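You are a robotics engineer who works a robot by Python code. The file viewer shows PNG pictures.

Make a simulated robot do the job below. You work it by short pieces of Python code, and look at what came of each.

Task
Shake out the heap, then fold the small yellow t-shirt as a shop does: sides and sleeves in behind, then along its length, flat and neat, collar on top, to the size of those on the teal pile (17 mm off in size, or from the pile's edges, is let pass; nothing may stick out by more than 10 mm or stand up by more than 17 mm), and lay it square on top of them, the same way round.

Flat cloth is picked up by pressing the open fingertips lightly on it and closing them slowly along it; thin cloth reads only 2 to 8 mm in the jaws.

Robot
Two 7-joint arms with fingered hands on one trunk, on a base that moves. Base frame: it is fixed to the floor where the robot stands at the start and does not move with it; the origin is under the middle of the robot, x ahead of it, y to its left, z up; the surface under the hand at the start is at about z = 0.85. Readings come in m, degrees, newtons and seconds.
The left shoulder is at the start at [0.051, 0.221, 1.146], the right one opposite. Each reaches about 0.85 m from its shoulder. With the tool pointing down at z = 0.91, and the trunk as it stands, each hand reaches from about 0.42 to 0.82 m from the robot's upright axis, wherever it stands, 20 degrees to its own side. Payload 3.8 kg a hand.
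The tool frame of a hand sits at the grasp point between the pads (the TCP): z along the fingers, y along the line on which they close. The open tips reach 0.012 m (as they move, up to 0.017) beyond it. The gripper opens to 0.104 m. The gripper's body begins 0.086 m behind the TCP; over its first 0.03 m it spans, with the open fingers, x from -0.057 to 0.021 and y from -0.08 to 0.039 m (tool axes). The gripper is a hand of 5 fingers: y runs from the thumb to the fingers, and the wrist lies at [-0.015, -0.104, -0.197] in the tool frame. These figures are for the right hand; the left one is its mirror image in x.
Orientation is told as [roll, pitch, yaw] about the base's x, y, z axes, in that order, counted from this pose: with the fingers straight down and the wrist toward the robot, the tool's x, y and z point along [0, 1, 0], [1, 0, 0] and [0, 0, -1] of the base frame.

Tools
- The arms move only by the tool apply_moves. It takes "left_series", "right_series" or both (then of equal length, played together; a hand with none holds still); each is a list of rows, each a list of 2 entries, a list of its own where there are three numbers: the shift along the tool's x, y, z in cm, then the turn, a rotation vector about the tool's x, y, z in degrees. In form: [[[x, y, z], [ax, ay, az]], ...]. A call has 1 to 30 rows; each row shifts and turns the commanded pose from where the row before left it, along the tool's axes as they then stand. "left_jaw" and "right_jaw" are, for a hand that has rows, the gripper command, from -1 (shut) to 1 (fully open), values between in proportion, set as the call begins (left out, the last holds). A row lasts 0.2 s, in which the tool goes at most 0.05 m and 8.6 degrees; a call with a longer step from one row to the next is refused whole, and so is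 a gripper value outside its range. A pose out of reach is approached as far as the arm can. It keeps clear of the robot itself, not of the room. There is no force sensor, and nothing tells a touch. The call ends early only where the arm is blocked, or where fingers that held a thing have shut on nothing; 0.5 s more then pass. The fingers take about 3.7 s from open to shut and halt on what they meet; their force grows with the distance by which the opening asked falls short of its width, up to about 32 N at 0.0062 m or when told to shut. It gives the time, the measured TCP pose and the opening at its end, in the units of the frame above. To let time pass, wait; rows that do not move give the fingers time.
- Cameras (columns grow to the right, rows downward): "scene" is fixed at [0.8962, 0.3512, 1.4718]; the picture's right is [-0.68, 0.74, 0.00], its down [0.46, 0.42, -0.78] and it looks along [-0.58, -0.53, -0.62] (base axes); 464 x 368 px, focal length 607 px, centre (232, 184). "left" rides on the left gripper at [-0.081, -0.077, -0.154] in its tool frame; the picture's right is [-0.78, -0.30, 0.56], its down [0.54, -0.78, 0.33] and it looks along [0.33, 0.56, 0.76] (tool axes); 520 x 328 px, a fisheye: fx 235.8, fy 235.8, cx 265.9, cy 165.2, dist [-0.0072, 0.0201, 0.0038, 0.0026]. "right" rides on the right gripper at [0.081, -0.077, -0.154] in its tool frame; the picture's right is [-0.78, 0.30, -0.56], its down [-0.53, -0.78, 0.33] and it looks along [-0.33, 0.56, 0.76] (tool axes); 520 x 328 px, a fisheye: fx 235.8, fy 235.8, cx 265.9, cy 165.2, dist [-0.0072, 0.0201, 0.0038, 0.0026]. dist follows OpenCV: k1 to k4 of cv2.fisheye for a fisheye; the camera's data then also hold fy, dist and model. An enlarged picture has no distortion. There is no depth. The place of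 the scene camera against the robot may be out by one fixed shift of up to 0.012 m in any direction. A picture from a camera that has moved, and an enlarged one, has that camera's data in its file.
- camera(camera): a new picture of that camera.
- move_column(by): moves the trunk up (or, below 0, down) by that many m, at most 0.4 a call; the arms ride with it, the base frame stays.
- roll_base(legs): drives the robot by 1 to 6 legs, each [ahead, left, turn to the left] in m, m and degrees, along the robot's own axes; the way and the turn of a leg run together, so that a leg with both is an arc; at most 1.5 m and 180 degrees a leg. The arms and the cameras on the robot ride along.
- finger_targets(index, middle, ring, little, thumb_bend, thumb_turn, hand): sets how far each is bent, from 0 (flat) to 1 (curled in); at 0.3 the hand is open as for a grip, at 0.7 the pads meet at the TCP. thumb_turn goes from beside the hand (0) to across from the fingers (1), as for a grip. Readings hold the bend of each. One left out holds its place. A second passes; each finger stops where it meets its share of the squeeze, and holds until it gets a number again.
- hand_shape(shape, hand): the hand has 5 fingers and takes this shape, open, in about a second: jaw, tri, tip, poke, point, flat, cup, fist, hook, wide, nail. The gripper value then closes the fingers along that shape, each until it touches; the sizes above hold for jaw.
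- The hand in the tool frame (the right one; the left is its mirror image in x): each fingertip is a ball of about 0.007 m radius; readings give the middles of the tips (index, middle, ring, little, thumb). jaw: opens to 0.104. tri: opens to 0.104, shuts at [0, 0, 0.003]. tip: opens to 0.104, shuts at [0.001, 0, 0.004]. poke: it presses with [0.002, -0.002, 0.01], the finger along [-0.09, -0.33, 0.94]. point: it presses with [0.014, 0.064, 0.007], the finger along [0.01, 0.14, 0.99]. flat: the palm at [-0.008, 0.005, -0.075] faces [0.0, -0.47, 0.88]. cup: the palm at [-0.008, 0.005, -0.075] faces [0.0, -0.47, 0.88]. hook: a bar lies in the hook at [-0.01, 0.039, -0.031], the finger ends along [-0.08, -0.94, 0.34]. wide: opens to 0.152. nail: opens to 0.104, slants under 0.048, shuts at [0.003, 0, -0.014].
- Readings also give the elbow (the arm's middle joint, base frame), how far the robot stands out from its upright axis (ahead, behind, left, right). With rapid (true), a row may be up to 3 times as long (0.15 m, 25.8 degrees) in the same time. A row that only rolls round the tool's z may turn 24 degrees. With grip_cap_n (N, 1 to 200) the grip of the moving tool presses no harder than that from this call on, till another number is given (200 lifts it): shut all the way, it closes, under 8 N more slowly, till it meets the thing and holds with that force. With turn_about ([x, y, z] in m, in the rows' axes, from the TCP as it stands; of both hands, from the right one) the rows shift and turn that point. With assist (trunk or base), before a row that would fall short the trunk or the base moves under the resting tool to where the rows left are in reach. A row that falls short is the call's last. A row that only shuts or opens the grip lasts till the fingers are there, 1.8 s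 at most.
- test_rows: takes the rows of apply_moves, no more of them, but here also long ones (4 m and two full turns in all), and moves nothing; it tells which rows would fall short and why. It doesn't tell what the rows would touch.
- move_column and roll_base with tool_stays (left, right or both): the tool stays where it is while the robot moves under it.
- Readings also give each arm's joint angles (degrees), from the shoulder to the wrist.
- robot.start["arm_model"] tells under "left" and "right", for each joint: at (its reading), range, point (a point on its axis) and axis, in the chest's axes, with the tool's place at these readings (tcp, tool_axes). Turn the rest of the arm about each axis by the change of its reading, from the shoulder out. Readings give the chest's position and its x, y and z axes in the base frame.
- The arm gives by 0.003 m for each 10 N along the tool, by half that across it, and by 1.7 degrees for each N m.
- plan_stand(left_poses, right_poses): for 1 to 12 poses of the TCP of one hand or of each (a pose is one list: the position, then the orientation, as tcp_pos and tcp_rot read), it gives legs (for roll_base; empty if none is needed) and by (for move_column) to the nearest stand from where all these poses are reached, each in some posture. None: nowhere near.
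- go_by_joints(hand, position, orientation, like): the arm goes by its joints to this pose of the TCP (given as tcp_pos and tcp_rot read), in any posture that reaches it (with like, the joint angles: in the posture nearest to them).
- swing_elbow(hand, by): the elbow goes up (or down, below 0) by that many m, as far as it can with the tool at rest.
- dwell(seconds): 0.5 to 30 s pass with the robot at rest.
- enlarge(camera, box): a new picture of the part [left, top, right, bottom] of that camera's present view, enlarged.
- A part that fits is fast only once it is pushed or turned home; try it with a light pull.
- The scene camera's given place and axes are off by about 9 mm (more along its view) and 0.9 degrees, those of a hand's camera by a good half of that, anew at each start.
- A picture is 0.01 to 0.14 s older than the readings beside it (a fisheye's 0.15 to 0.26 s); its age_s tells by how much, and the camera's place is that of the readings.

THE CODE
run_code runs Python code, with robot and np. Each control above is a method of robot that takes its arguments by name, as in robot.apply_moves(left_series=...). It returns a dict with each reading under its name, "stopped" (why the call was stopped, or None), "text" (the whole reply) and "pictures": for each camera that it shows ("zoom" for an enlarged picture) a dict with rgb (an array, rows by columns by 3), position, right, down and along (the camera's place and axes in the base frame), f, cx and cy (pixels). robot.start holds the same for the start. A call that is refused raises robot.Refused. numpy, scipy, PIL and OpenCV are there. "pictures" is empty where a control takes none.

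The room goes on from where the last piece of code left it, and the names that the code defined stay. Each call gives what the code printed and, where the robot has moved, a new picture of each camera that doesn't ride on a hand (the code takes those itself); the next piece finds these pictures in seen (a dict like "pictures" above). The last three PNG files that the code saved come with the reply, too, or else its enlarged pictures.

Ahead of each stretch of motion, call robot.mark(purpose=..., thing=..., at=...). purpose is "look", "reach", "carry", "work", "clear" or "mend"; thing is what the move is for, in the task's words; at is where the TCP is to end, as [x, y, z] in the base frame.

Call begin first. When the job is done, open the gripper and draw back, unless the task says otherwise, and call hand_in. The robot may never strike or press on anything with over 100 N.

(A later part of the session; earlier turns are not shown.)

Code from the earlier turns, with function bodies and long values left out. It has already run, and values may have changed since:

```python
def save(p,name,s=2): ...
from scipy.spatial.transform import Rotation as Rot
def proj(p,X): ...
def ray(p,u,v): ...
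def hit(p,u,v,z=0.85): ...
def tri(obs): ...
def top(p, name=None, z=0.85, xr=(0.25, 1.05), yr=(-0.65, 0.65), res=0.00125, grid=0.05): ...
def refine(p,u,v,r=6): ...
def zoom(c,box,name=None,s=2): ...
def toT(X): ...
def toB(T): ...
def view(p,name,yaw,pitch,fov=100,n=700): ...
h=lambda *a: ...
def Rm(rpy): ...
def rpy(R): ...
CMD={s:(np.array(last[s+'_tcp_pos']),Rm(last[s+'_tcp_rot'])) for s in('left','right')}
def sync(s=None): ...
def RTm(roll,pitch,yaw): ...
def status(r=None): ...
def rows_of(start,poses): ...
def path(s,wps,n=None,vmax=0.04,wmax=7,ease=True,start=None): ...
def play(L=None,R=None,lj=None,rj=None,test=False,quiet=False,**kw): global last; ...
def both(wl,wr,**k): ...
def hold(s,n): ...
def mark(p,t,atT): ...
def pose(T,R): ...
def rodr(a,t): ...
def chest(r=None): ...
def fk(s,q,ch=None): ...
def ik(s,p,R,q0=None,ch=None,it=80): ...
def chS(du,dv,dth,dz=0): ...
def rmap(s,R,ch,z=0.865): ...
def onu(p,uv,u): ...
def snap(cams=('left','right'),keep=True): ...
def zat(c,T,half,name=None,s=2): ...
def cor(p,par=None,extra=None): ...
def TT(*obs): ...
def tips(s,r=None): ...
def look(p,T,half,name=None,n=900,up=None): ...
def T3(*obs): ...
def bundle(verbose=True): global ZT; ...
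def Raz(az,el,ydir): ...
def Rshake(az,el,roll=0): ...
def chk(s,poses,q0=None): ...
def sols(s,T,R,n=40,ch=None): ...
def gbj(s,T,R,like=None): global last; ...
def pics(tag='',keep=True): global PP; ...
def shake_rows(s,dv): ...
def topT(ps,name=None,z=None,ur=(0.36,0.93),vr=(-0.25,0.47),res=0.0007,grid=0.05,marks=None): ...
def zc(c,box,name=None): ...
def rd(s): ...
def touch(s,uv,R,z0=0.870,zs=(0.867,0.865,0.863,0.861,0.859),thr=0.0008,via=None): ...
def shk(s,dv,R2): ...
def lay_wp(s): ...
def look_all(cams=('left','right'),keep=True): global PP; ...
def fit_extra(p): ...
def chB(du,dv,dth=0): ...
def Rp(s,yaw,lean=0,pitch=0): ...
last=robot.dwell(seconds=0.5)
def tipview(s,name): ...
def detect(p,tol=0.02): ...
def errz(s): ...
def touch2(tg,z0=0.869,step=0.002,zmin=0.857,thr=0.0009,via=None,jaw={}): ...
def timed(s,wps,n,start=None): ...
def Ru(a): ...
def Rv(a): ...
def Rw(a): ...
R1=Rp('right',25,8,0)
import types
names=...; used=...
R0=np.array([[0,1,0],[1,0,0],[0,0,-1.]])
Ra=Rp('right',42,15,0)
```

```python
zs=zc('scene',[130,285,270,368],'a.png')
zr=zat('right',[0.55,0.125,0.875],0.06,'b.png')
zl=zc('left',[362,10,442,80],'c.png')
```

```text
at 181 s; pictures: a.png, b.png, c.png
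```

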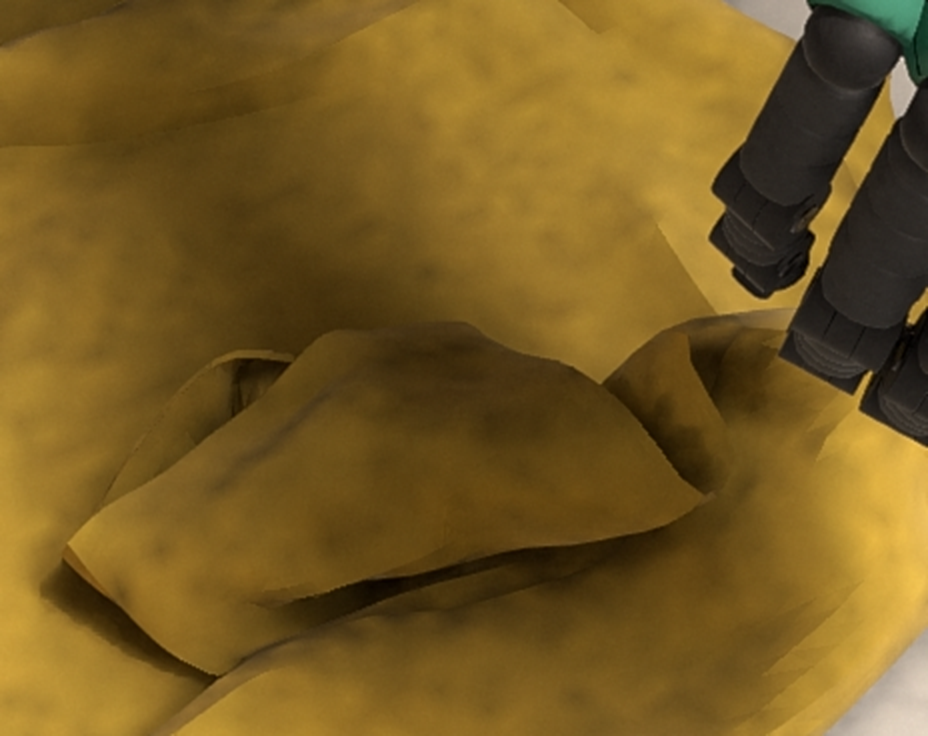

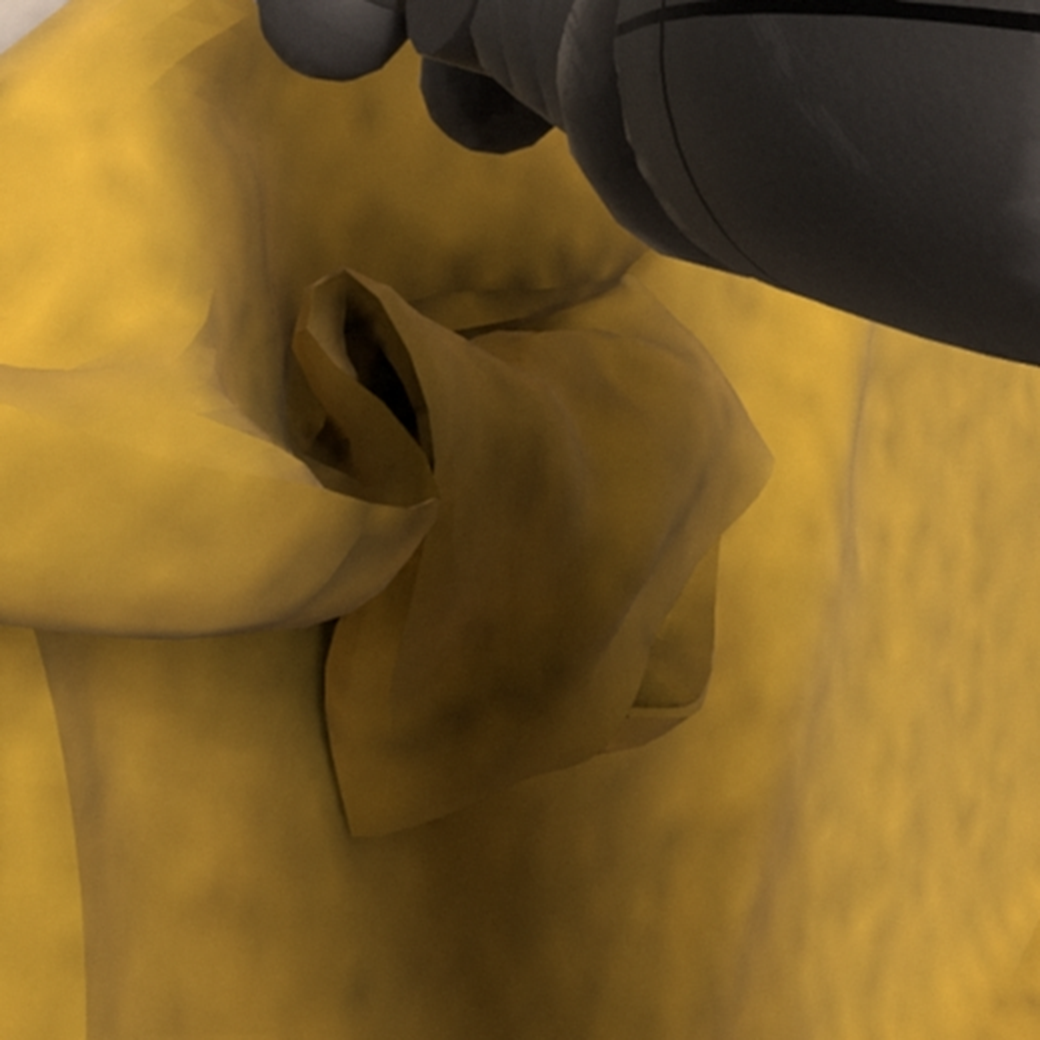

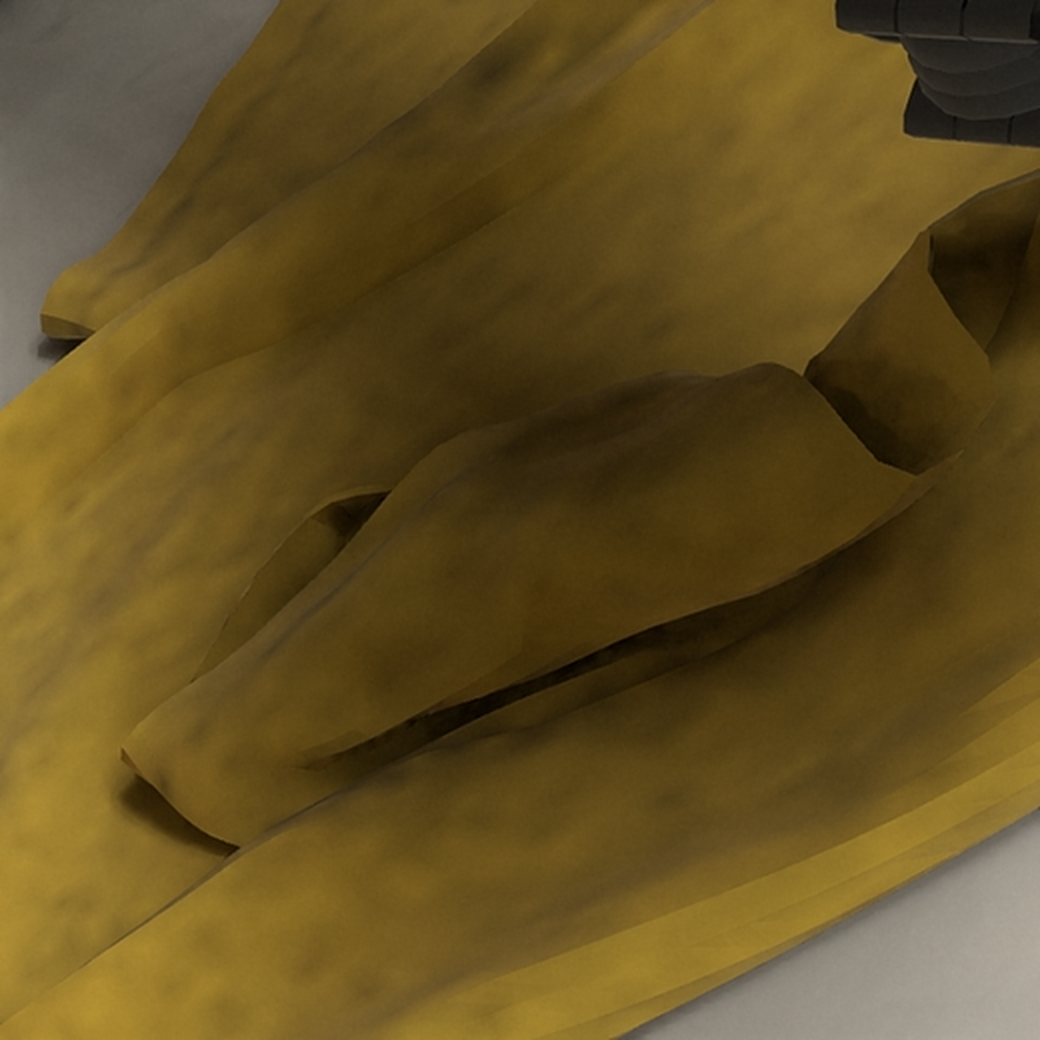

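```python
print('CB',TT((zr,773,462),(zs,65,548),(zl,122,752)))
print('AP',TT((zr,625,275),(zs,218,678),(zl,238,848)))
print('peak',TT((zr,345,270),(zs,708,495),(zl,918,478)))
print('S',TT((zr,435,503),(zs,688,335),(zl,928,235)))
print('CT',TT((zr,352,836),(zs,335,330)), TT((zr,352,836),(zs,465,322)))
print('cuff low',TT((zr,700,706),(zs,225,355),(zl,335,497)))
for z in (0.86,0.865,0.87): print(z,np.round(toT(hit(cor(zr),*h(352,836),z)),4),np.round(toT(hit(cor(zr),*h(325,660),z)),4))
zr3=zat('right',[0.52,0.13,0.865],0.14)
topT([zr3],'a.png',z=0.865,ur=(0.38,0.70),vr=(-0.06,0.28),res=0.0004,grid=0.02);
```

```text
CB (array([0.6212, 0.0931, 0.8685]), [0.0016, 0.0015, 0.0029])
AP (array([0.6111, 0.1266, 0.8594]), [0.0031, 0.0021, 0.0049])
peak (array([0.5299, 0.163 , 0.8859]), [0.0022, 0.0015, 0.0033])
S (array([0.5193, 0.1424, 0.9016]), [0.0022, 0.0016, 0.0033])
CT (array([0.5451, 0.0712, 0.8432]), [0.0068, 0.0068]) (array([0.5295, 0.0897, 0.8596]), [0.0016, 0.0016])
cuff low (array([0.5779, 0.0809, 0.8785]), [0.0016, 0.0003, 0.0018])
0.86 [0.5285 0.0921 0.86  ] [0.5315 0.1127 0.86  ]
0.865 [0.5244 0.0957 0.865 ] [0.5274 0.1159 0.865 ]
0.87 [0.5204 0.0994 0.87  ] [0.5233 0.119  0.87  ]
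at 181 s; pictures: a.png
```

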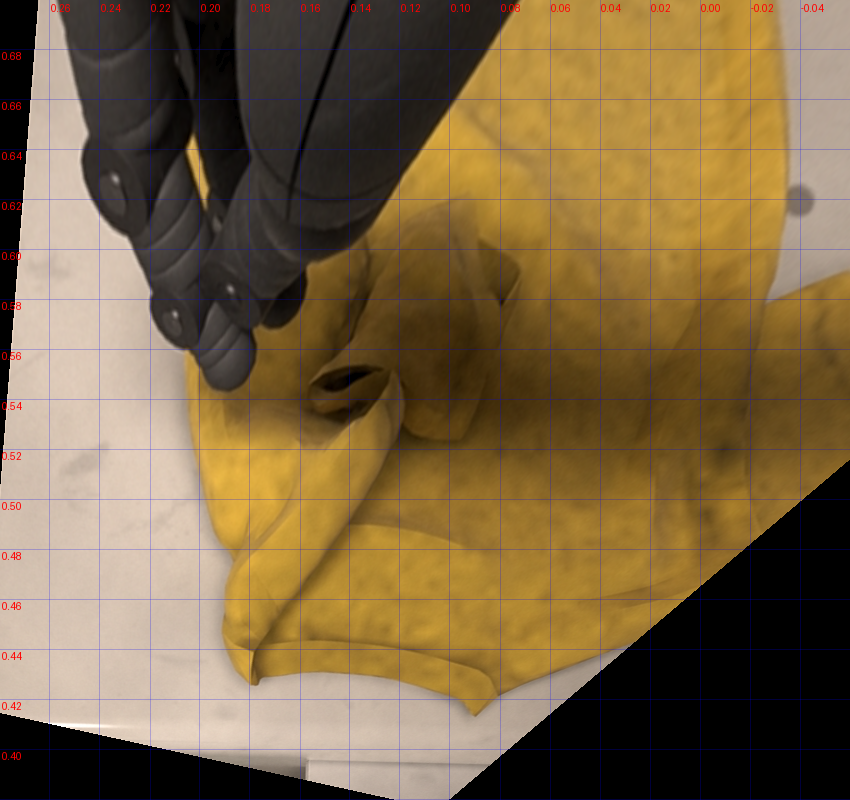

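```python
Ra=Rp('right',42,5,-5); Rb=Rp('right',70,10,10); Rc=Rp('right',72,5,-10)
G=[0.537,0.102]
Pth=path('right',[([0.525,0.13,0.93],Ra),([*G,0.90],Ra),([*G,0.871],Ra),([0.53,0.12,0.95],Ra),([0.52,0.22,1.0],Rb),([0.515,0.33,0.965],Rb),([0.515,0.36,0.92],Rb),([0.52,0.22,1.0],Rc),([0.52,0.085,0.88],Rc)])
play(R=Pth,test=True)
mark('mend','left sleeve of the yellow t-shirt (pinch its cuff corner)',[*G,0.871])
play(R=path('right',[([0.52,0.135,0.935],Ra),([0.535,0.103,0.915],Ra),([*G,0.89],Ra)],vmax=0.025),rj=-0.2)
print(np.round(toT(tips('right')),4))
zr=zat('right',[0.535,0.10,0.87],0.06,'a.png')
zs=zc('scene',[130,240,290,368],'b.png')
```

```text
every row is in reach
right fingertips at the last pose, as now bent (base frame): [[0.52, -0.007, 0.879], [0.54, -0.013, 0.877], [0.554, -0.021, 0.882], [0.565, -0.028, 0.896], [0.533, -0.002, 0.883]]
left T [0.741  0.3207 0.991 ] rotT [ 10.   -7.9 -75.1] err [ 0.  -0.1  0. ] w 0.0295 q [80.6, 36.4, -50.1, 60.1, 96.3, -75.8, -62.4] elb [0.37 0.5  1.09]
right T [0.5368 0.1036 0.8903] rotT [-5.  -5.  42.1] err [-0.2  1.6  0.3] w 0.0411 q [84.9, 46.1, -88.9, 123.9, 46.0, -58.3, 44.0] elb [ 0.35 -0.29  1.1 ]
t 183.7 stopped None
[[0.5547 0.127  0.8882]
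 [0.565  0.114  0.8898]
 [0.5762 0.101  0.8947]
 [0.5871 0.0919 0.9097]
 [0.5162 0.0845 0.8849]]
at 184 s; pictures: scene, a.png, b.png
```

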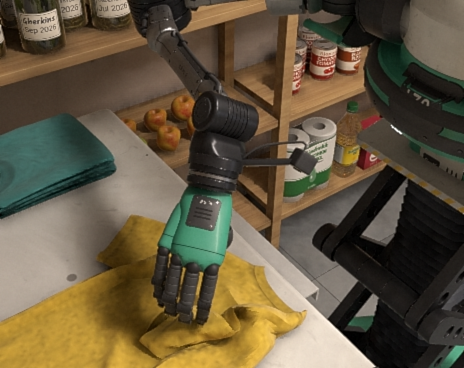

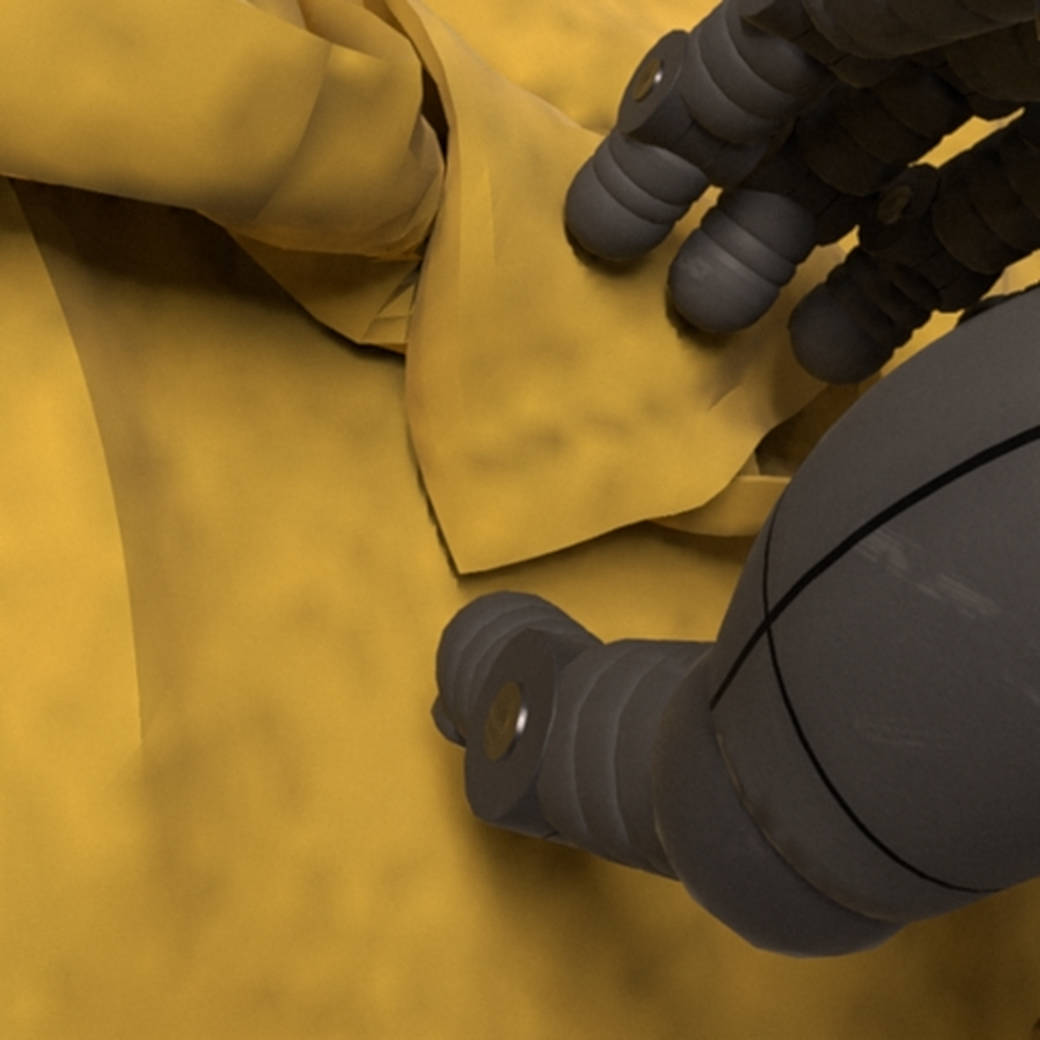

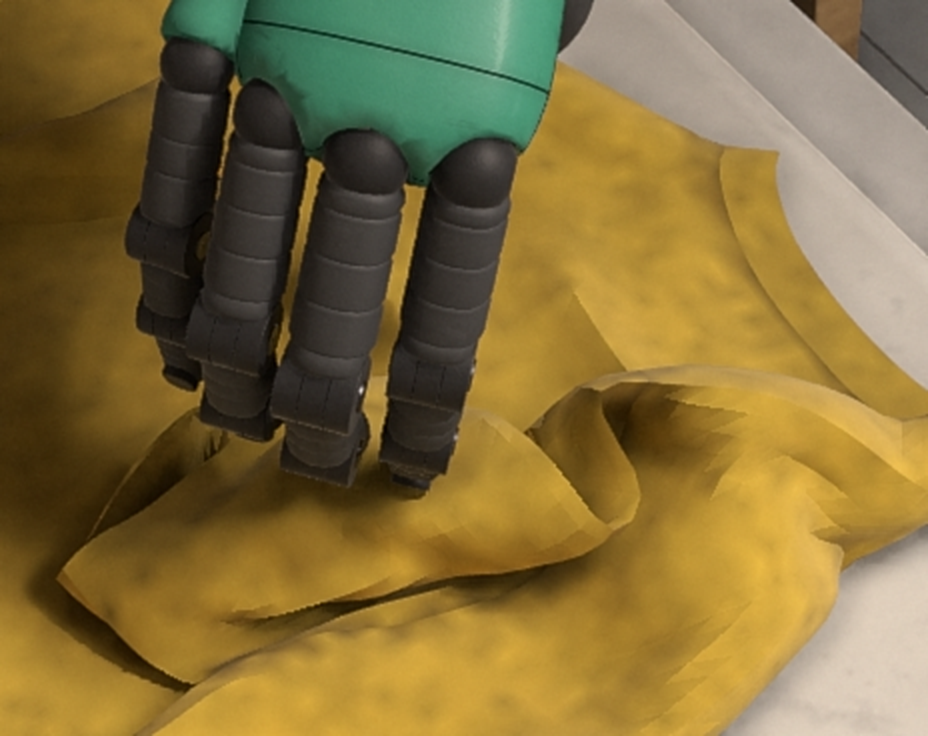

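```python
play(R=path('right',[([0.538,0.103,0.871],Ra)],vmax=0.01),quiet=True); print(rd('right'))
play(R=hold('right',1),rj=-1,quiet=True); print(rd('right'))
mark('mend','left sleeve of the yellow t-shirt (lift it out straight)',[0.515,0.33,0.965])
play(R=path('right',[([0.536,0.103,0.90],Ra),([0.532,0.12,0.945],Rp('right',50,5,-3))],vmax=0.02))
zr=zat('right',[0.53,0.13,0.90],0.11,'a.png')
zs=zc('scene',[130,200,330,368],'b.png')
```

```text
z 0.8710 err [-0.7  1.2 -0.1] rot [ 0.1  0.1 -0.1] tipsz [4.1 3.9 0.5 2.9] tipsy [ 28.7  27.7  27.8 -28.5]
z 0.8710 err [-0.5  1.4  0.2] rot [-0.   0.  -0.1] tipsz [3.6 5.  0.1 2.9] tipsy [ 2.8  1.6 -0.1 -6.4]
left T [0.741  0.3208 0.9909] rotT [ 10.   -7.9 -75.1] err [ 0.1  0.  -0.1] w 0.0295 q [80.6, 36.4, -50.1, 60.1, 96.3, -75.8, -62.4] elb [0.37 0.5  1.09]
right T [0.5314 0.1208 0.9443] rotT [-5.  -3.  50.1] err [-0.6  0.8 -0.7] w 0.0 q [91.6, 43.6, -85.1, 122.3, 61.3, -60.3, 32.8] elb [ 0.36 -0.28  1.12]
t 189.6 stopped None
at 190 s; pictures: scene, a.png, b.png
```

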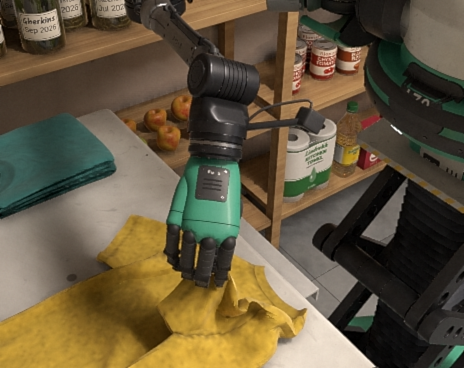

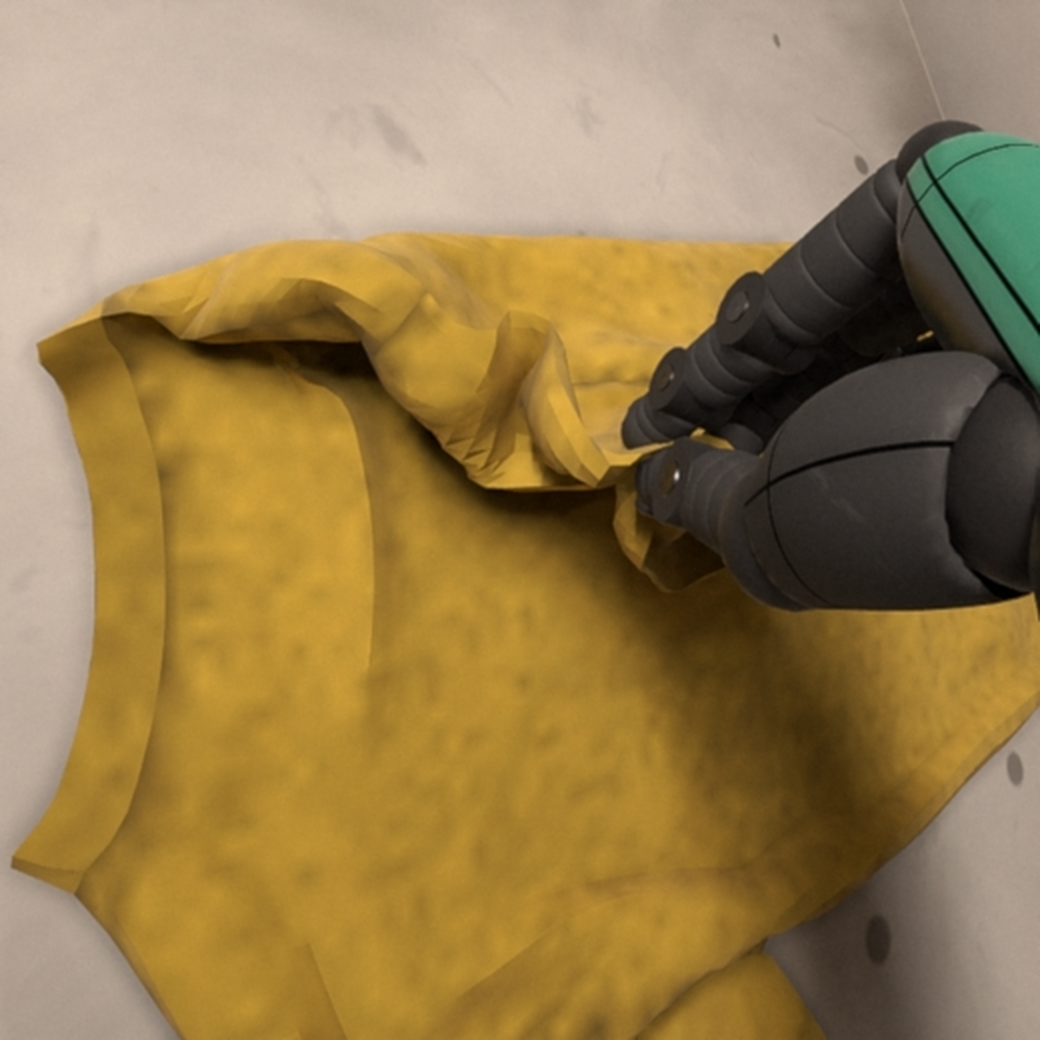

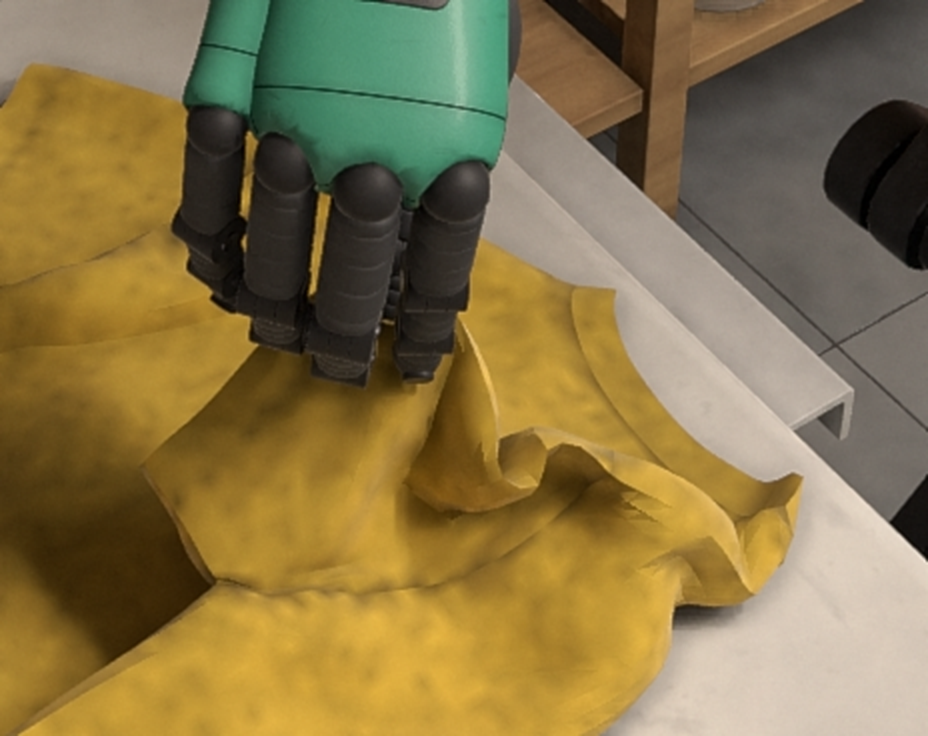

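```python
Rb=Rp('right',72,6,3)
play(R=path('right',[([0.525,0.165,0.99],Rp('right',62,5,0)),([0.512,0.235,1.012],Rb)],vmax=0.025))
zr=zat('right',[0.50,0.20,0.92],0.15,'a.png')
zs=zc('scene',[130,180,400,368],'b.png')
PP=snap(('left',),keep=False); save(PP['left'],'c.png')
```

```text
left T [0.7411 0.3206 0.991 ] rotT [ 10.   -7.9 -75.1] err [ 0.1 -0.2  0. ] w 0.0295 q [80.6, 36.4, -50.1, 60.1, 96.3, -75.8, -62.3] elb [0.37 0.5  1.09]
right T [0.5119 0.2354 1.0124] rotT [-6.1  2.9 72.2] err [-0.1  0.4  0.4] w 0.0 q [101.0, 19.7, -81.6, 103.4, 82.2, -66.1, 11.6] elb [ 0.41 -0.17  1.16]
t 191.9 stopped None
at 192 s; pictures: scene, a.png, b.png, c.png
```

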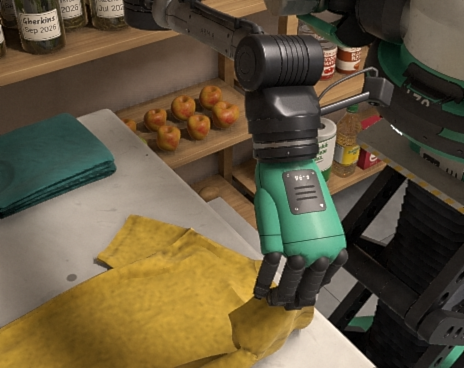

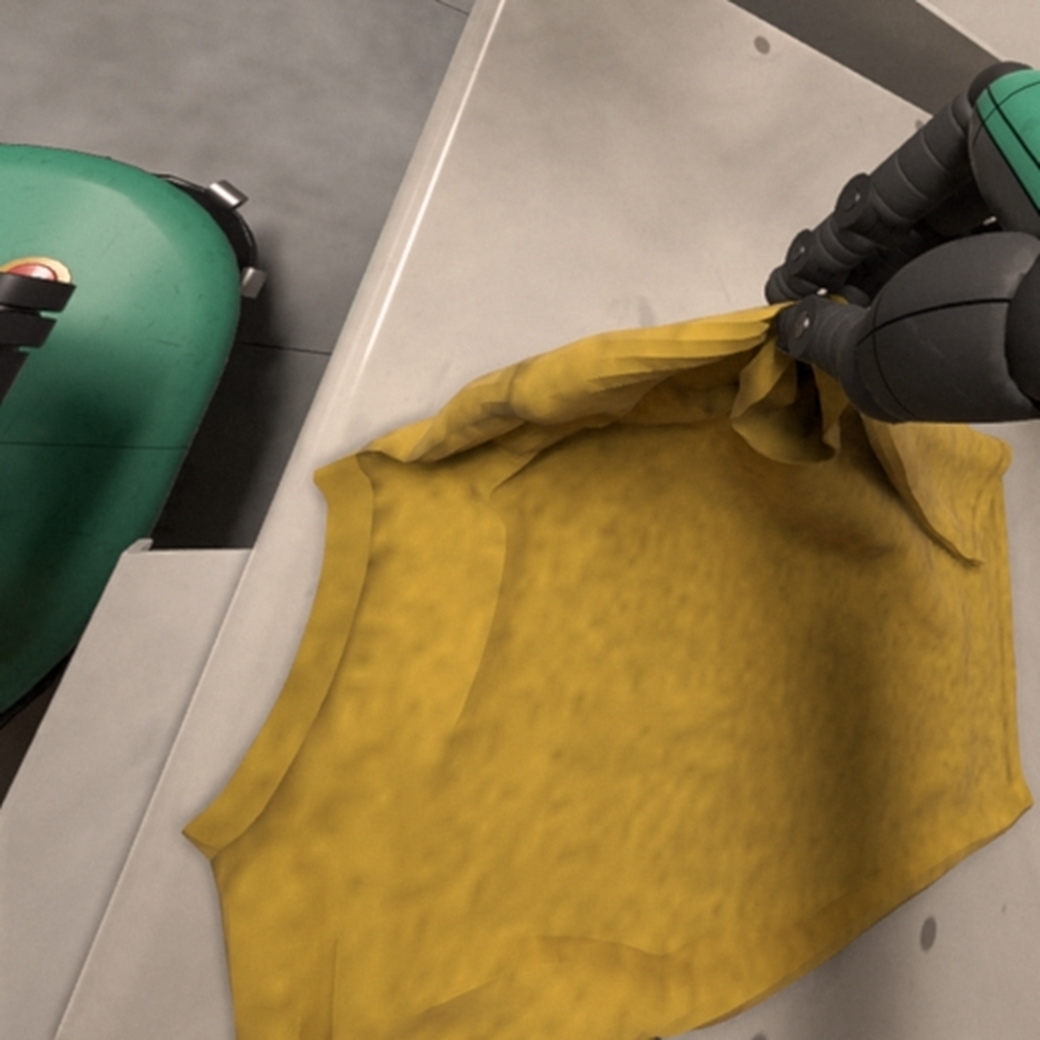

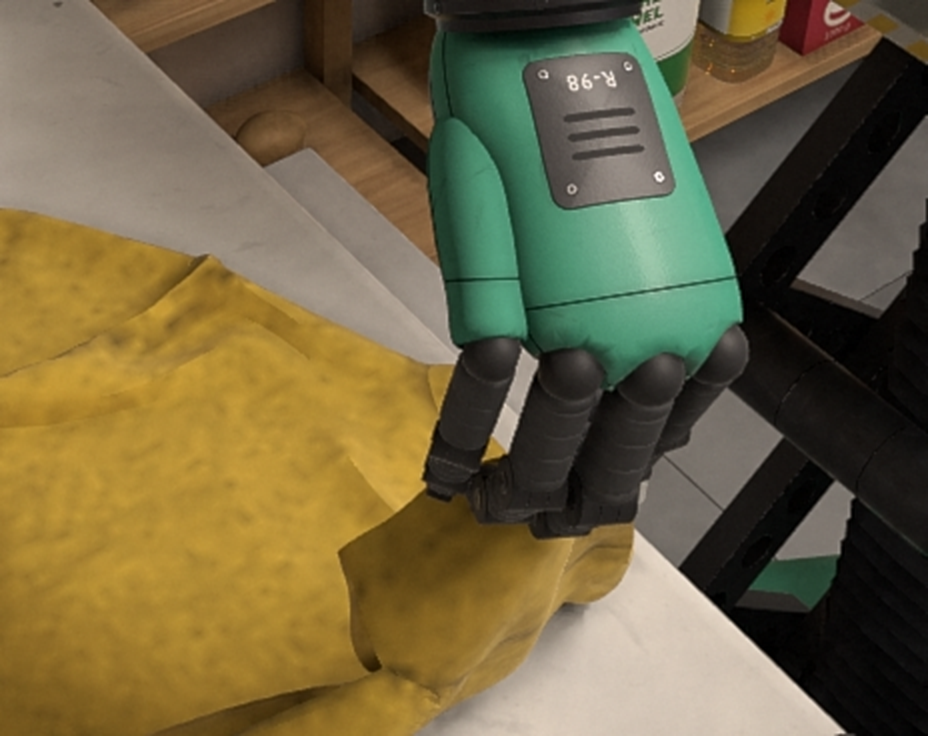

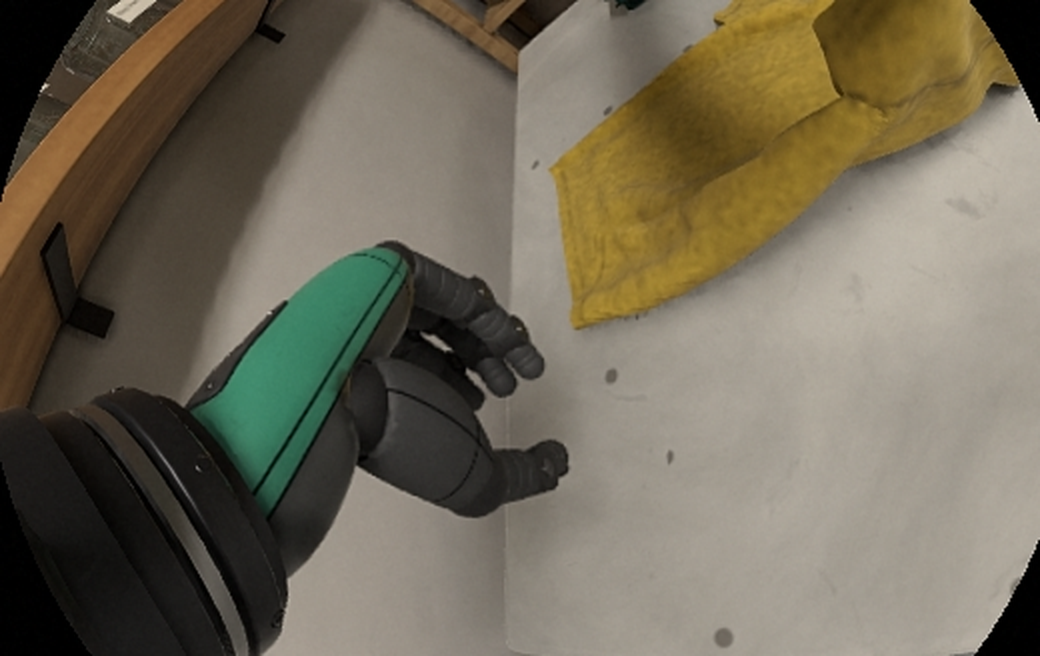

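```python
zl2=zc('left',[250,10,420,185],'b.png')
zl=zc('left',[400,0,520,100],'c.png')
topT([zl2,zl,PP['left']],'a.png',z=0.859,ur=(0.38,0.90),vr=(-0.16,0.28),res=0.0005,grid=0.02);
```

```text
at 192 s; pictures: b.png, c.png, a.png
```

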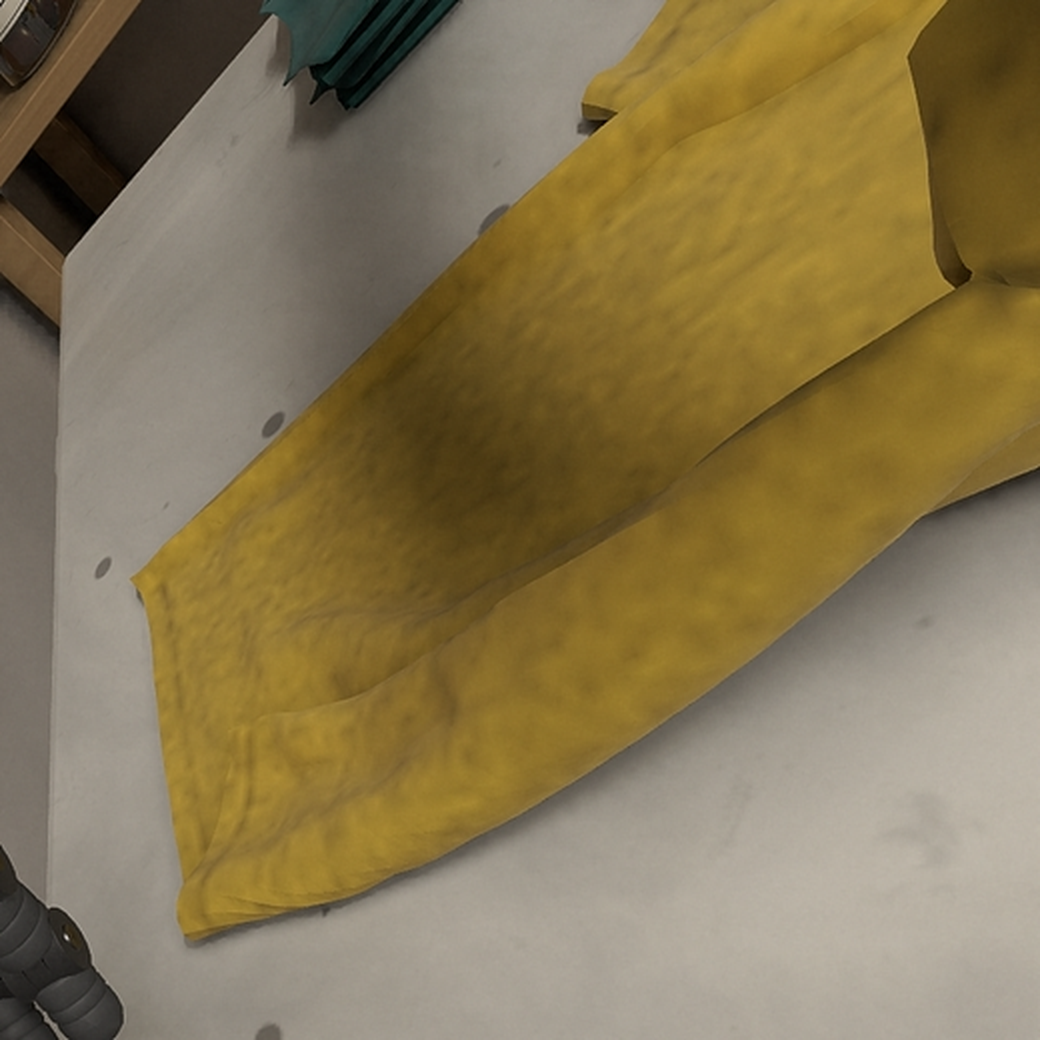

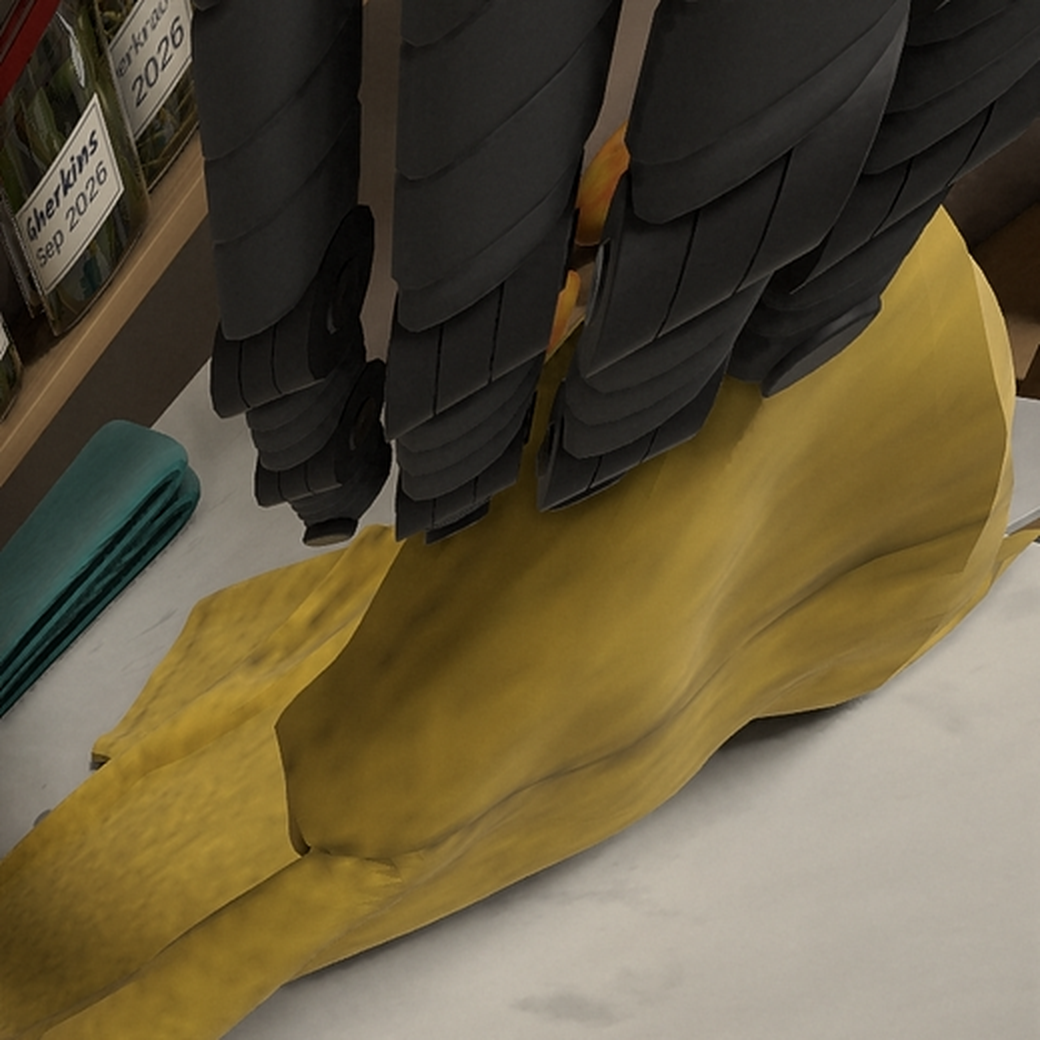

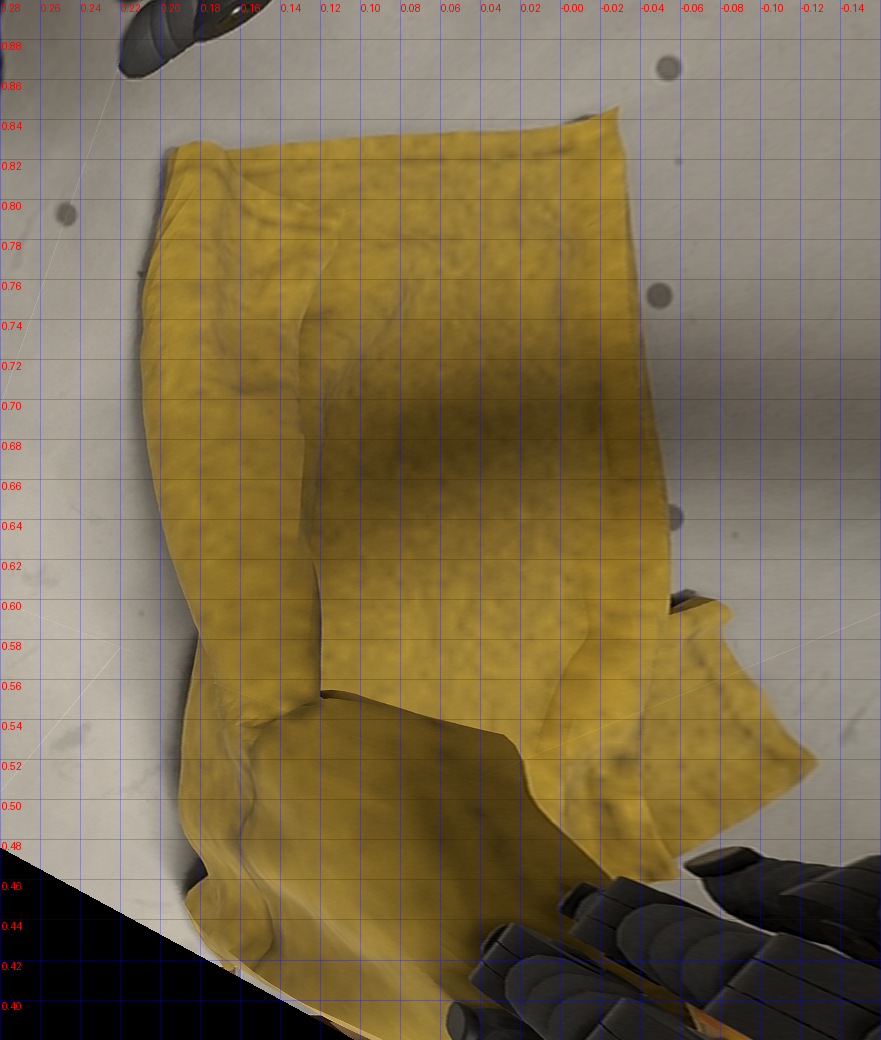

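```python
zr2=zat('right',[0.75,0.12,0.875],0.12,'a.png')
zl3=zat('left',[0.77,0.14,0.865],0.075,'b.png')
```

```text
at 192 s; pictures: a.png, b.png
```

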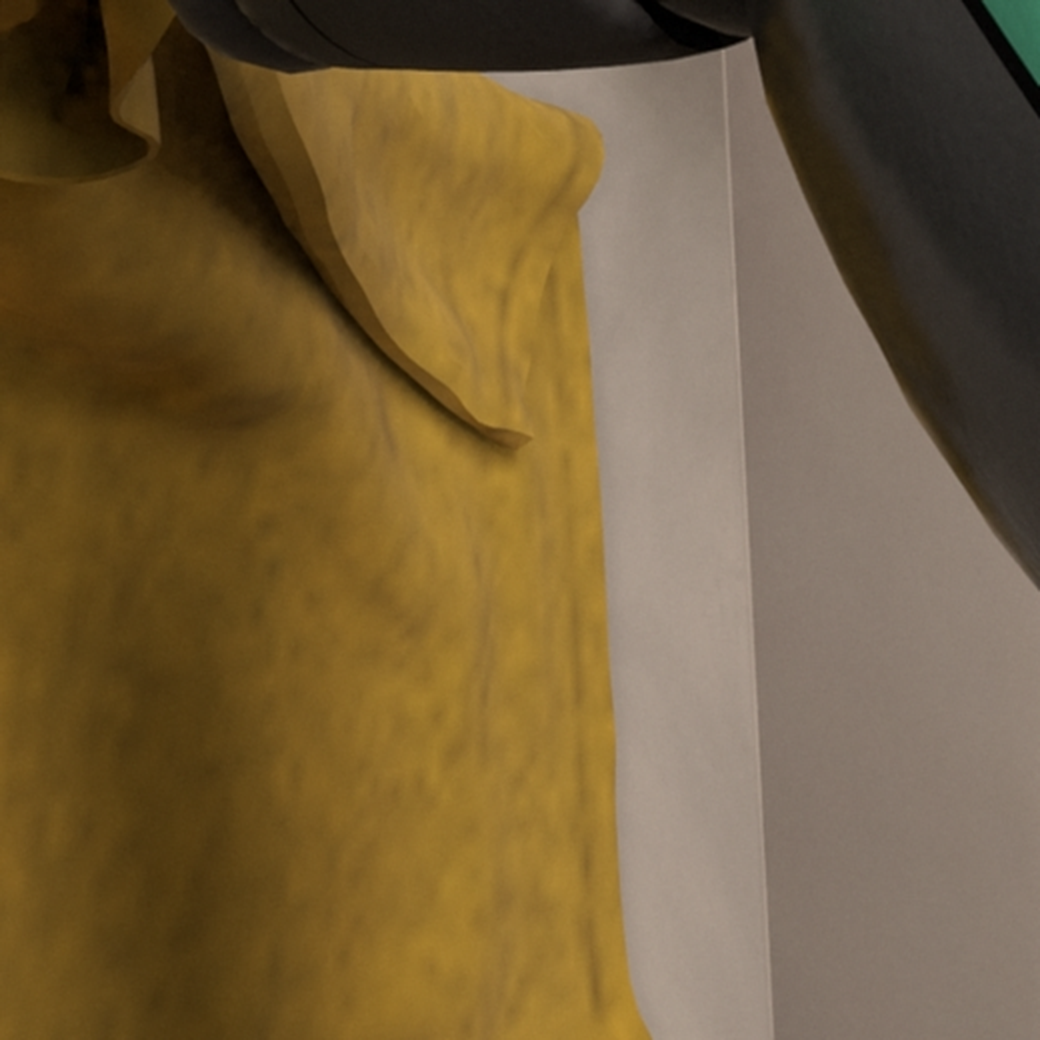

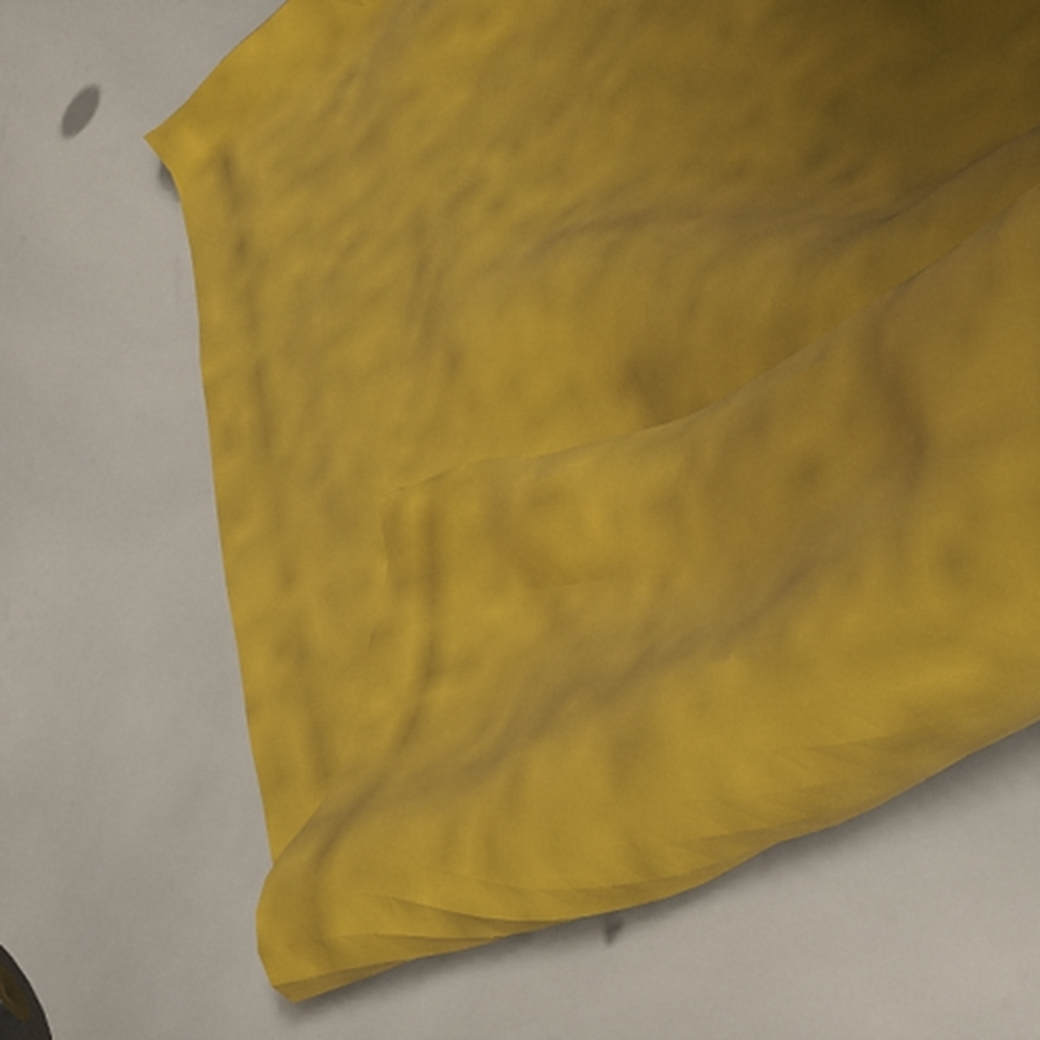

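```python
print('corner',TT((zr2,531,438),(zl3,386,497)))
print('notch',TT((zr2,579,212),(zl3,273,866)))
for px in [(470,420),(420,380),(370,330),(330,285)]:
    print(px,[np.round(toT(hit(cor(zr2),*h(*px),z)),3) for z in (0.86,0.87,0.88)])
for px in [(480,460),(600,445),(700,410),(800,350)]:
    print(px,[np.round(toT(hit(cor(zl3),*h(*px),z)),3) for z in (0.86,0.87,0.88)])
La=Rp('left',-68,14,0); Lb=Rp('left',-68,22,0)
Pth=path('left',[([0.77,0.14,0.92],La),([0.772,0.13,0.872],La),([0.785,0.17,0.92],La),([0.795,0.26,0.90],La),([0.80,0.21,0.93],Lb),([0.81,0.15,0.88],Lb)])
play(L=Pth,test=True)
```

```text
corner (array([0.7819, 0.1259, 0.8734]), [0.0014, 0.0014])
notch (array([0.8162, 0.1771, 0.8661]), [0.0022, 0.0022])
(470, 420) [array([0.773, 0.128, 0.86 ]), array([0.76 , 0.131, 0.87 ]), array([0.747, 0.134, 0.88 ])]
(420, 380) [array([0.753, 0.138, 0.86 ]), array([0.741, 0.14 , 0.87 ]), array([0.729, 0.143, 0.88 ])]
(370, 330) [array([0.734, 0.149, 0.86 ]), array([0.723, 0.151, 0.87 ]), array([0.712, 0.153, 0.88 ])]
(330, 285) [array([0.719, 0.159, 0.86 ]), array([0.709, 0.161, 0.87 ]), array([0.698, 0.163, 0.88 ])]
(480, 460) [array([0.774, 0.115, 0.86 ]), array([0.767, 0.125, 0.87 ]), array([0.761, 0.136, 0.88 ])]
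(600, 445) [array([0.752, 0.127, 0.86 ]), array([0.746, 0.137, 0.87 ]), array([0.74 , 0.147, 0.88 ])]
(700, 410) [array([0.734, 0.132, 0.86 ]), array([0.729, 0.142, 0.87 ]), array([0.724, 0.152, 0.88 ])]
(800, 350) [array([0.717, 0.132, 0.86 ]), array([0.713, 0.142, 0.87 ]), array([0.708, 0.152, 0.88 ])]
every row is in reach
left fingertips at the last pose, as now bent (base frame): [[0.823, -0.023, 0.874], [0.839, -0.021, 0.881], [0.853, -0.018, 0.891], [0.863, -0.018, 0.908], [0.82, 0.021, 0.877]]
at 192 s; pictures: scene
```

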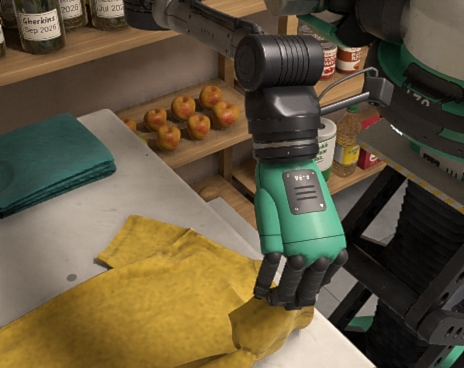

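```python
Rb=Rp('right',92,6,8)
Lw=Rp('left',-75,10,-8)
Lp,Rq=both([([0.785,0.315,0.995],Lw)],[([0.535,0.29,0.985],Rp('right',82,6,6)),([0.545,0.335,0.94],Rb)],vmax=0.02)
r=play(L=Lp,R=Rq,test=True)
if 'every row' in r['text']:
    play(L=Lp,R=Rq)
    zr=zat('right',[0.52,0.24,0.88],0.15,'a.png')
    PP=snap(('left','right'),keep=False); save(PP['left'],'b.png'); save(PP['right'],'c.png')
```

```text
every row is in reach
left fingertips at the last pose, as now bent (base frame): [[0.826, 0.143, 0.993], [0.843, 0.144, 0.996], [0.858, 0.146, 1.003], [0.871, 0.147, 1.017], [0.828, 0.187, 0.989]]
right fingertips at the last pose, as now bent (base frame): [[0.591, 0.233, 0.935], [0.608, 0.23, 0.936], [0.623, 0.226, 0.943], [0.638, 0.228, 0.956], [0.597, 0.224, 0.938]]
left T [0.7848 0.3147 0.9945] rotT [ 10.1  -8.  -75.1] err [-0.2 -0.3 -0.5] w 0.0295 q [89.1, 23.9, -50.8, 35.5, 94.7, -77.8, -72.9] elb [0.41 0.44 1.12]
right T [0.544  0.3356 0.9395] rotT [-5.7  8.  92.1] err [-1.   0.6 -0.5] w 0.0 q [97.0, -5.0, -87.7, 68.4, 93.2, -62.7, -22.2] elb [ 0.42 -0.05  1.14]
t 194.6 stopped None
at 195 s; pictures: scene, a.png, b.png, c.png
```

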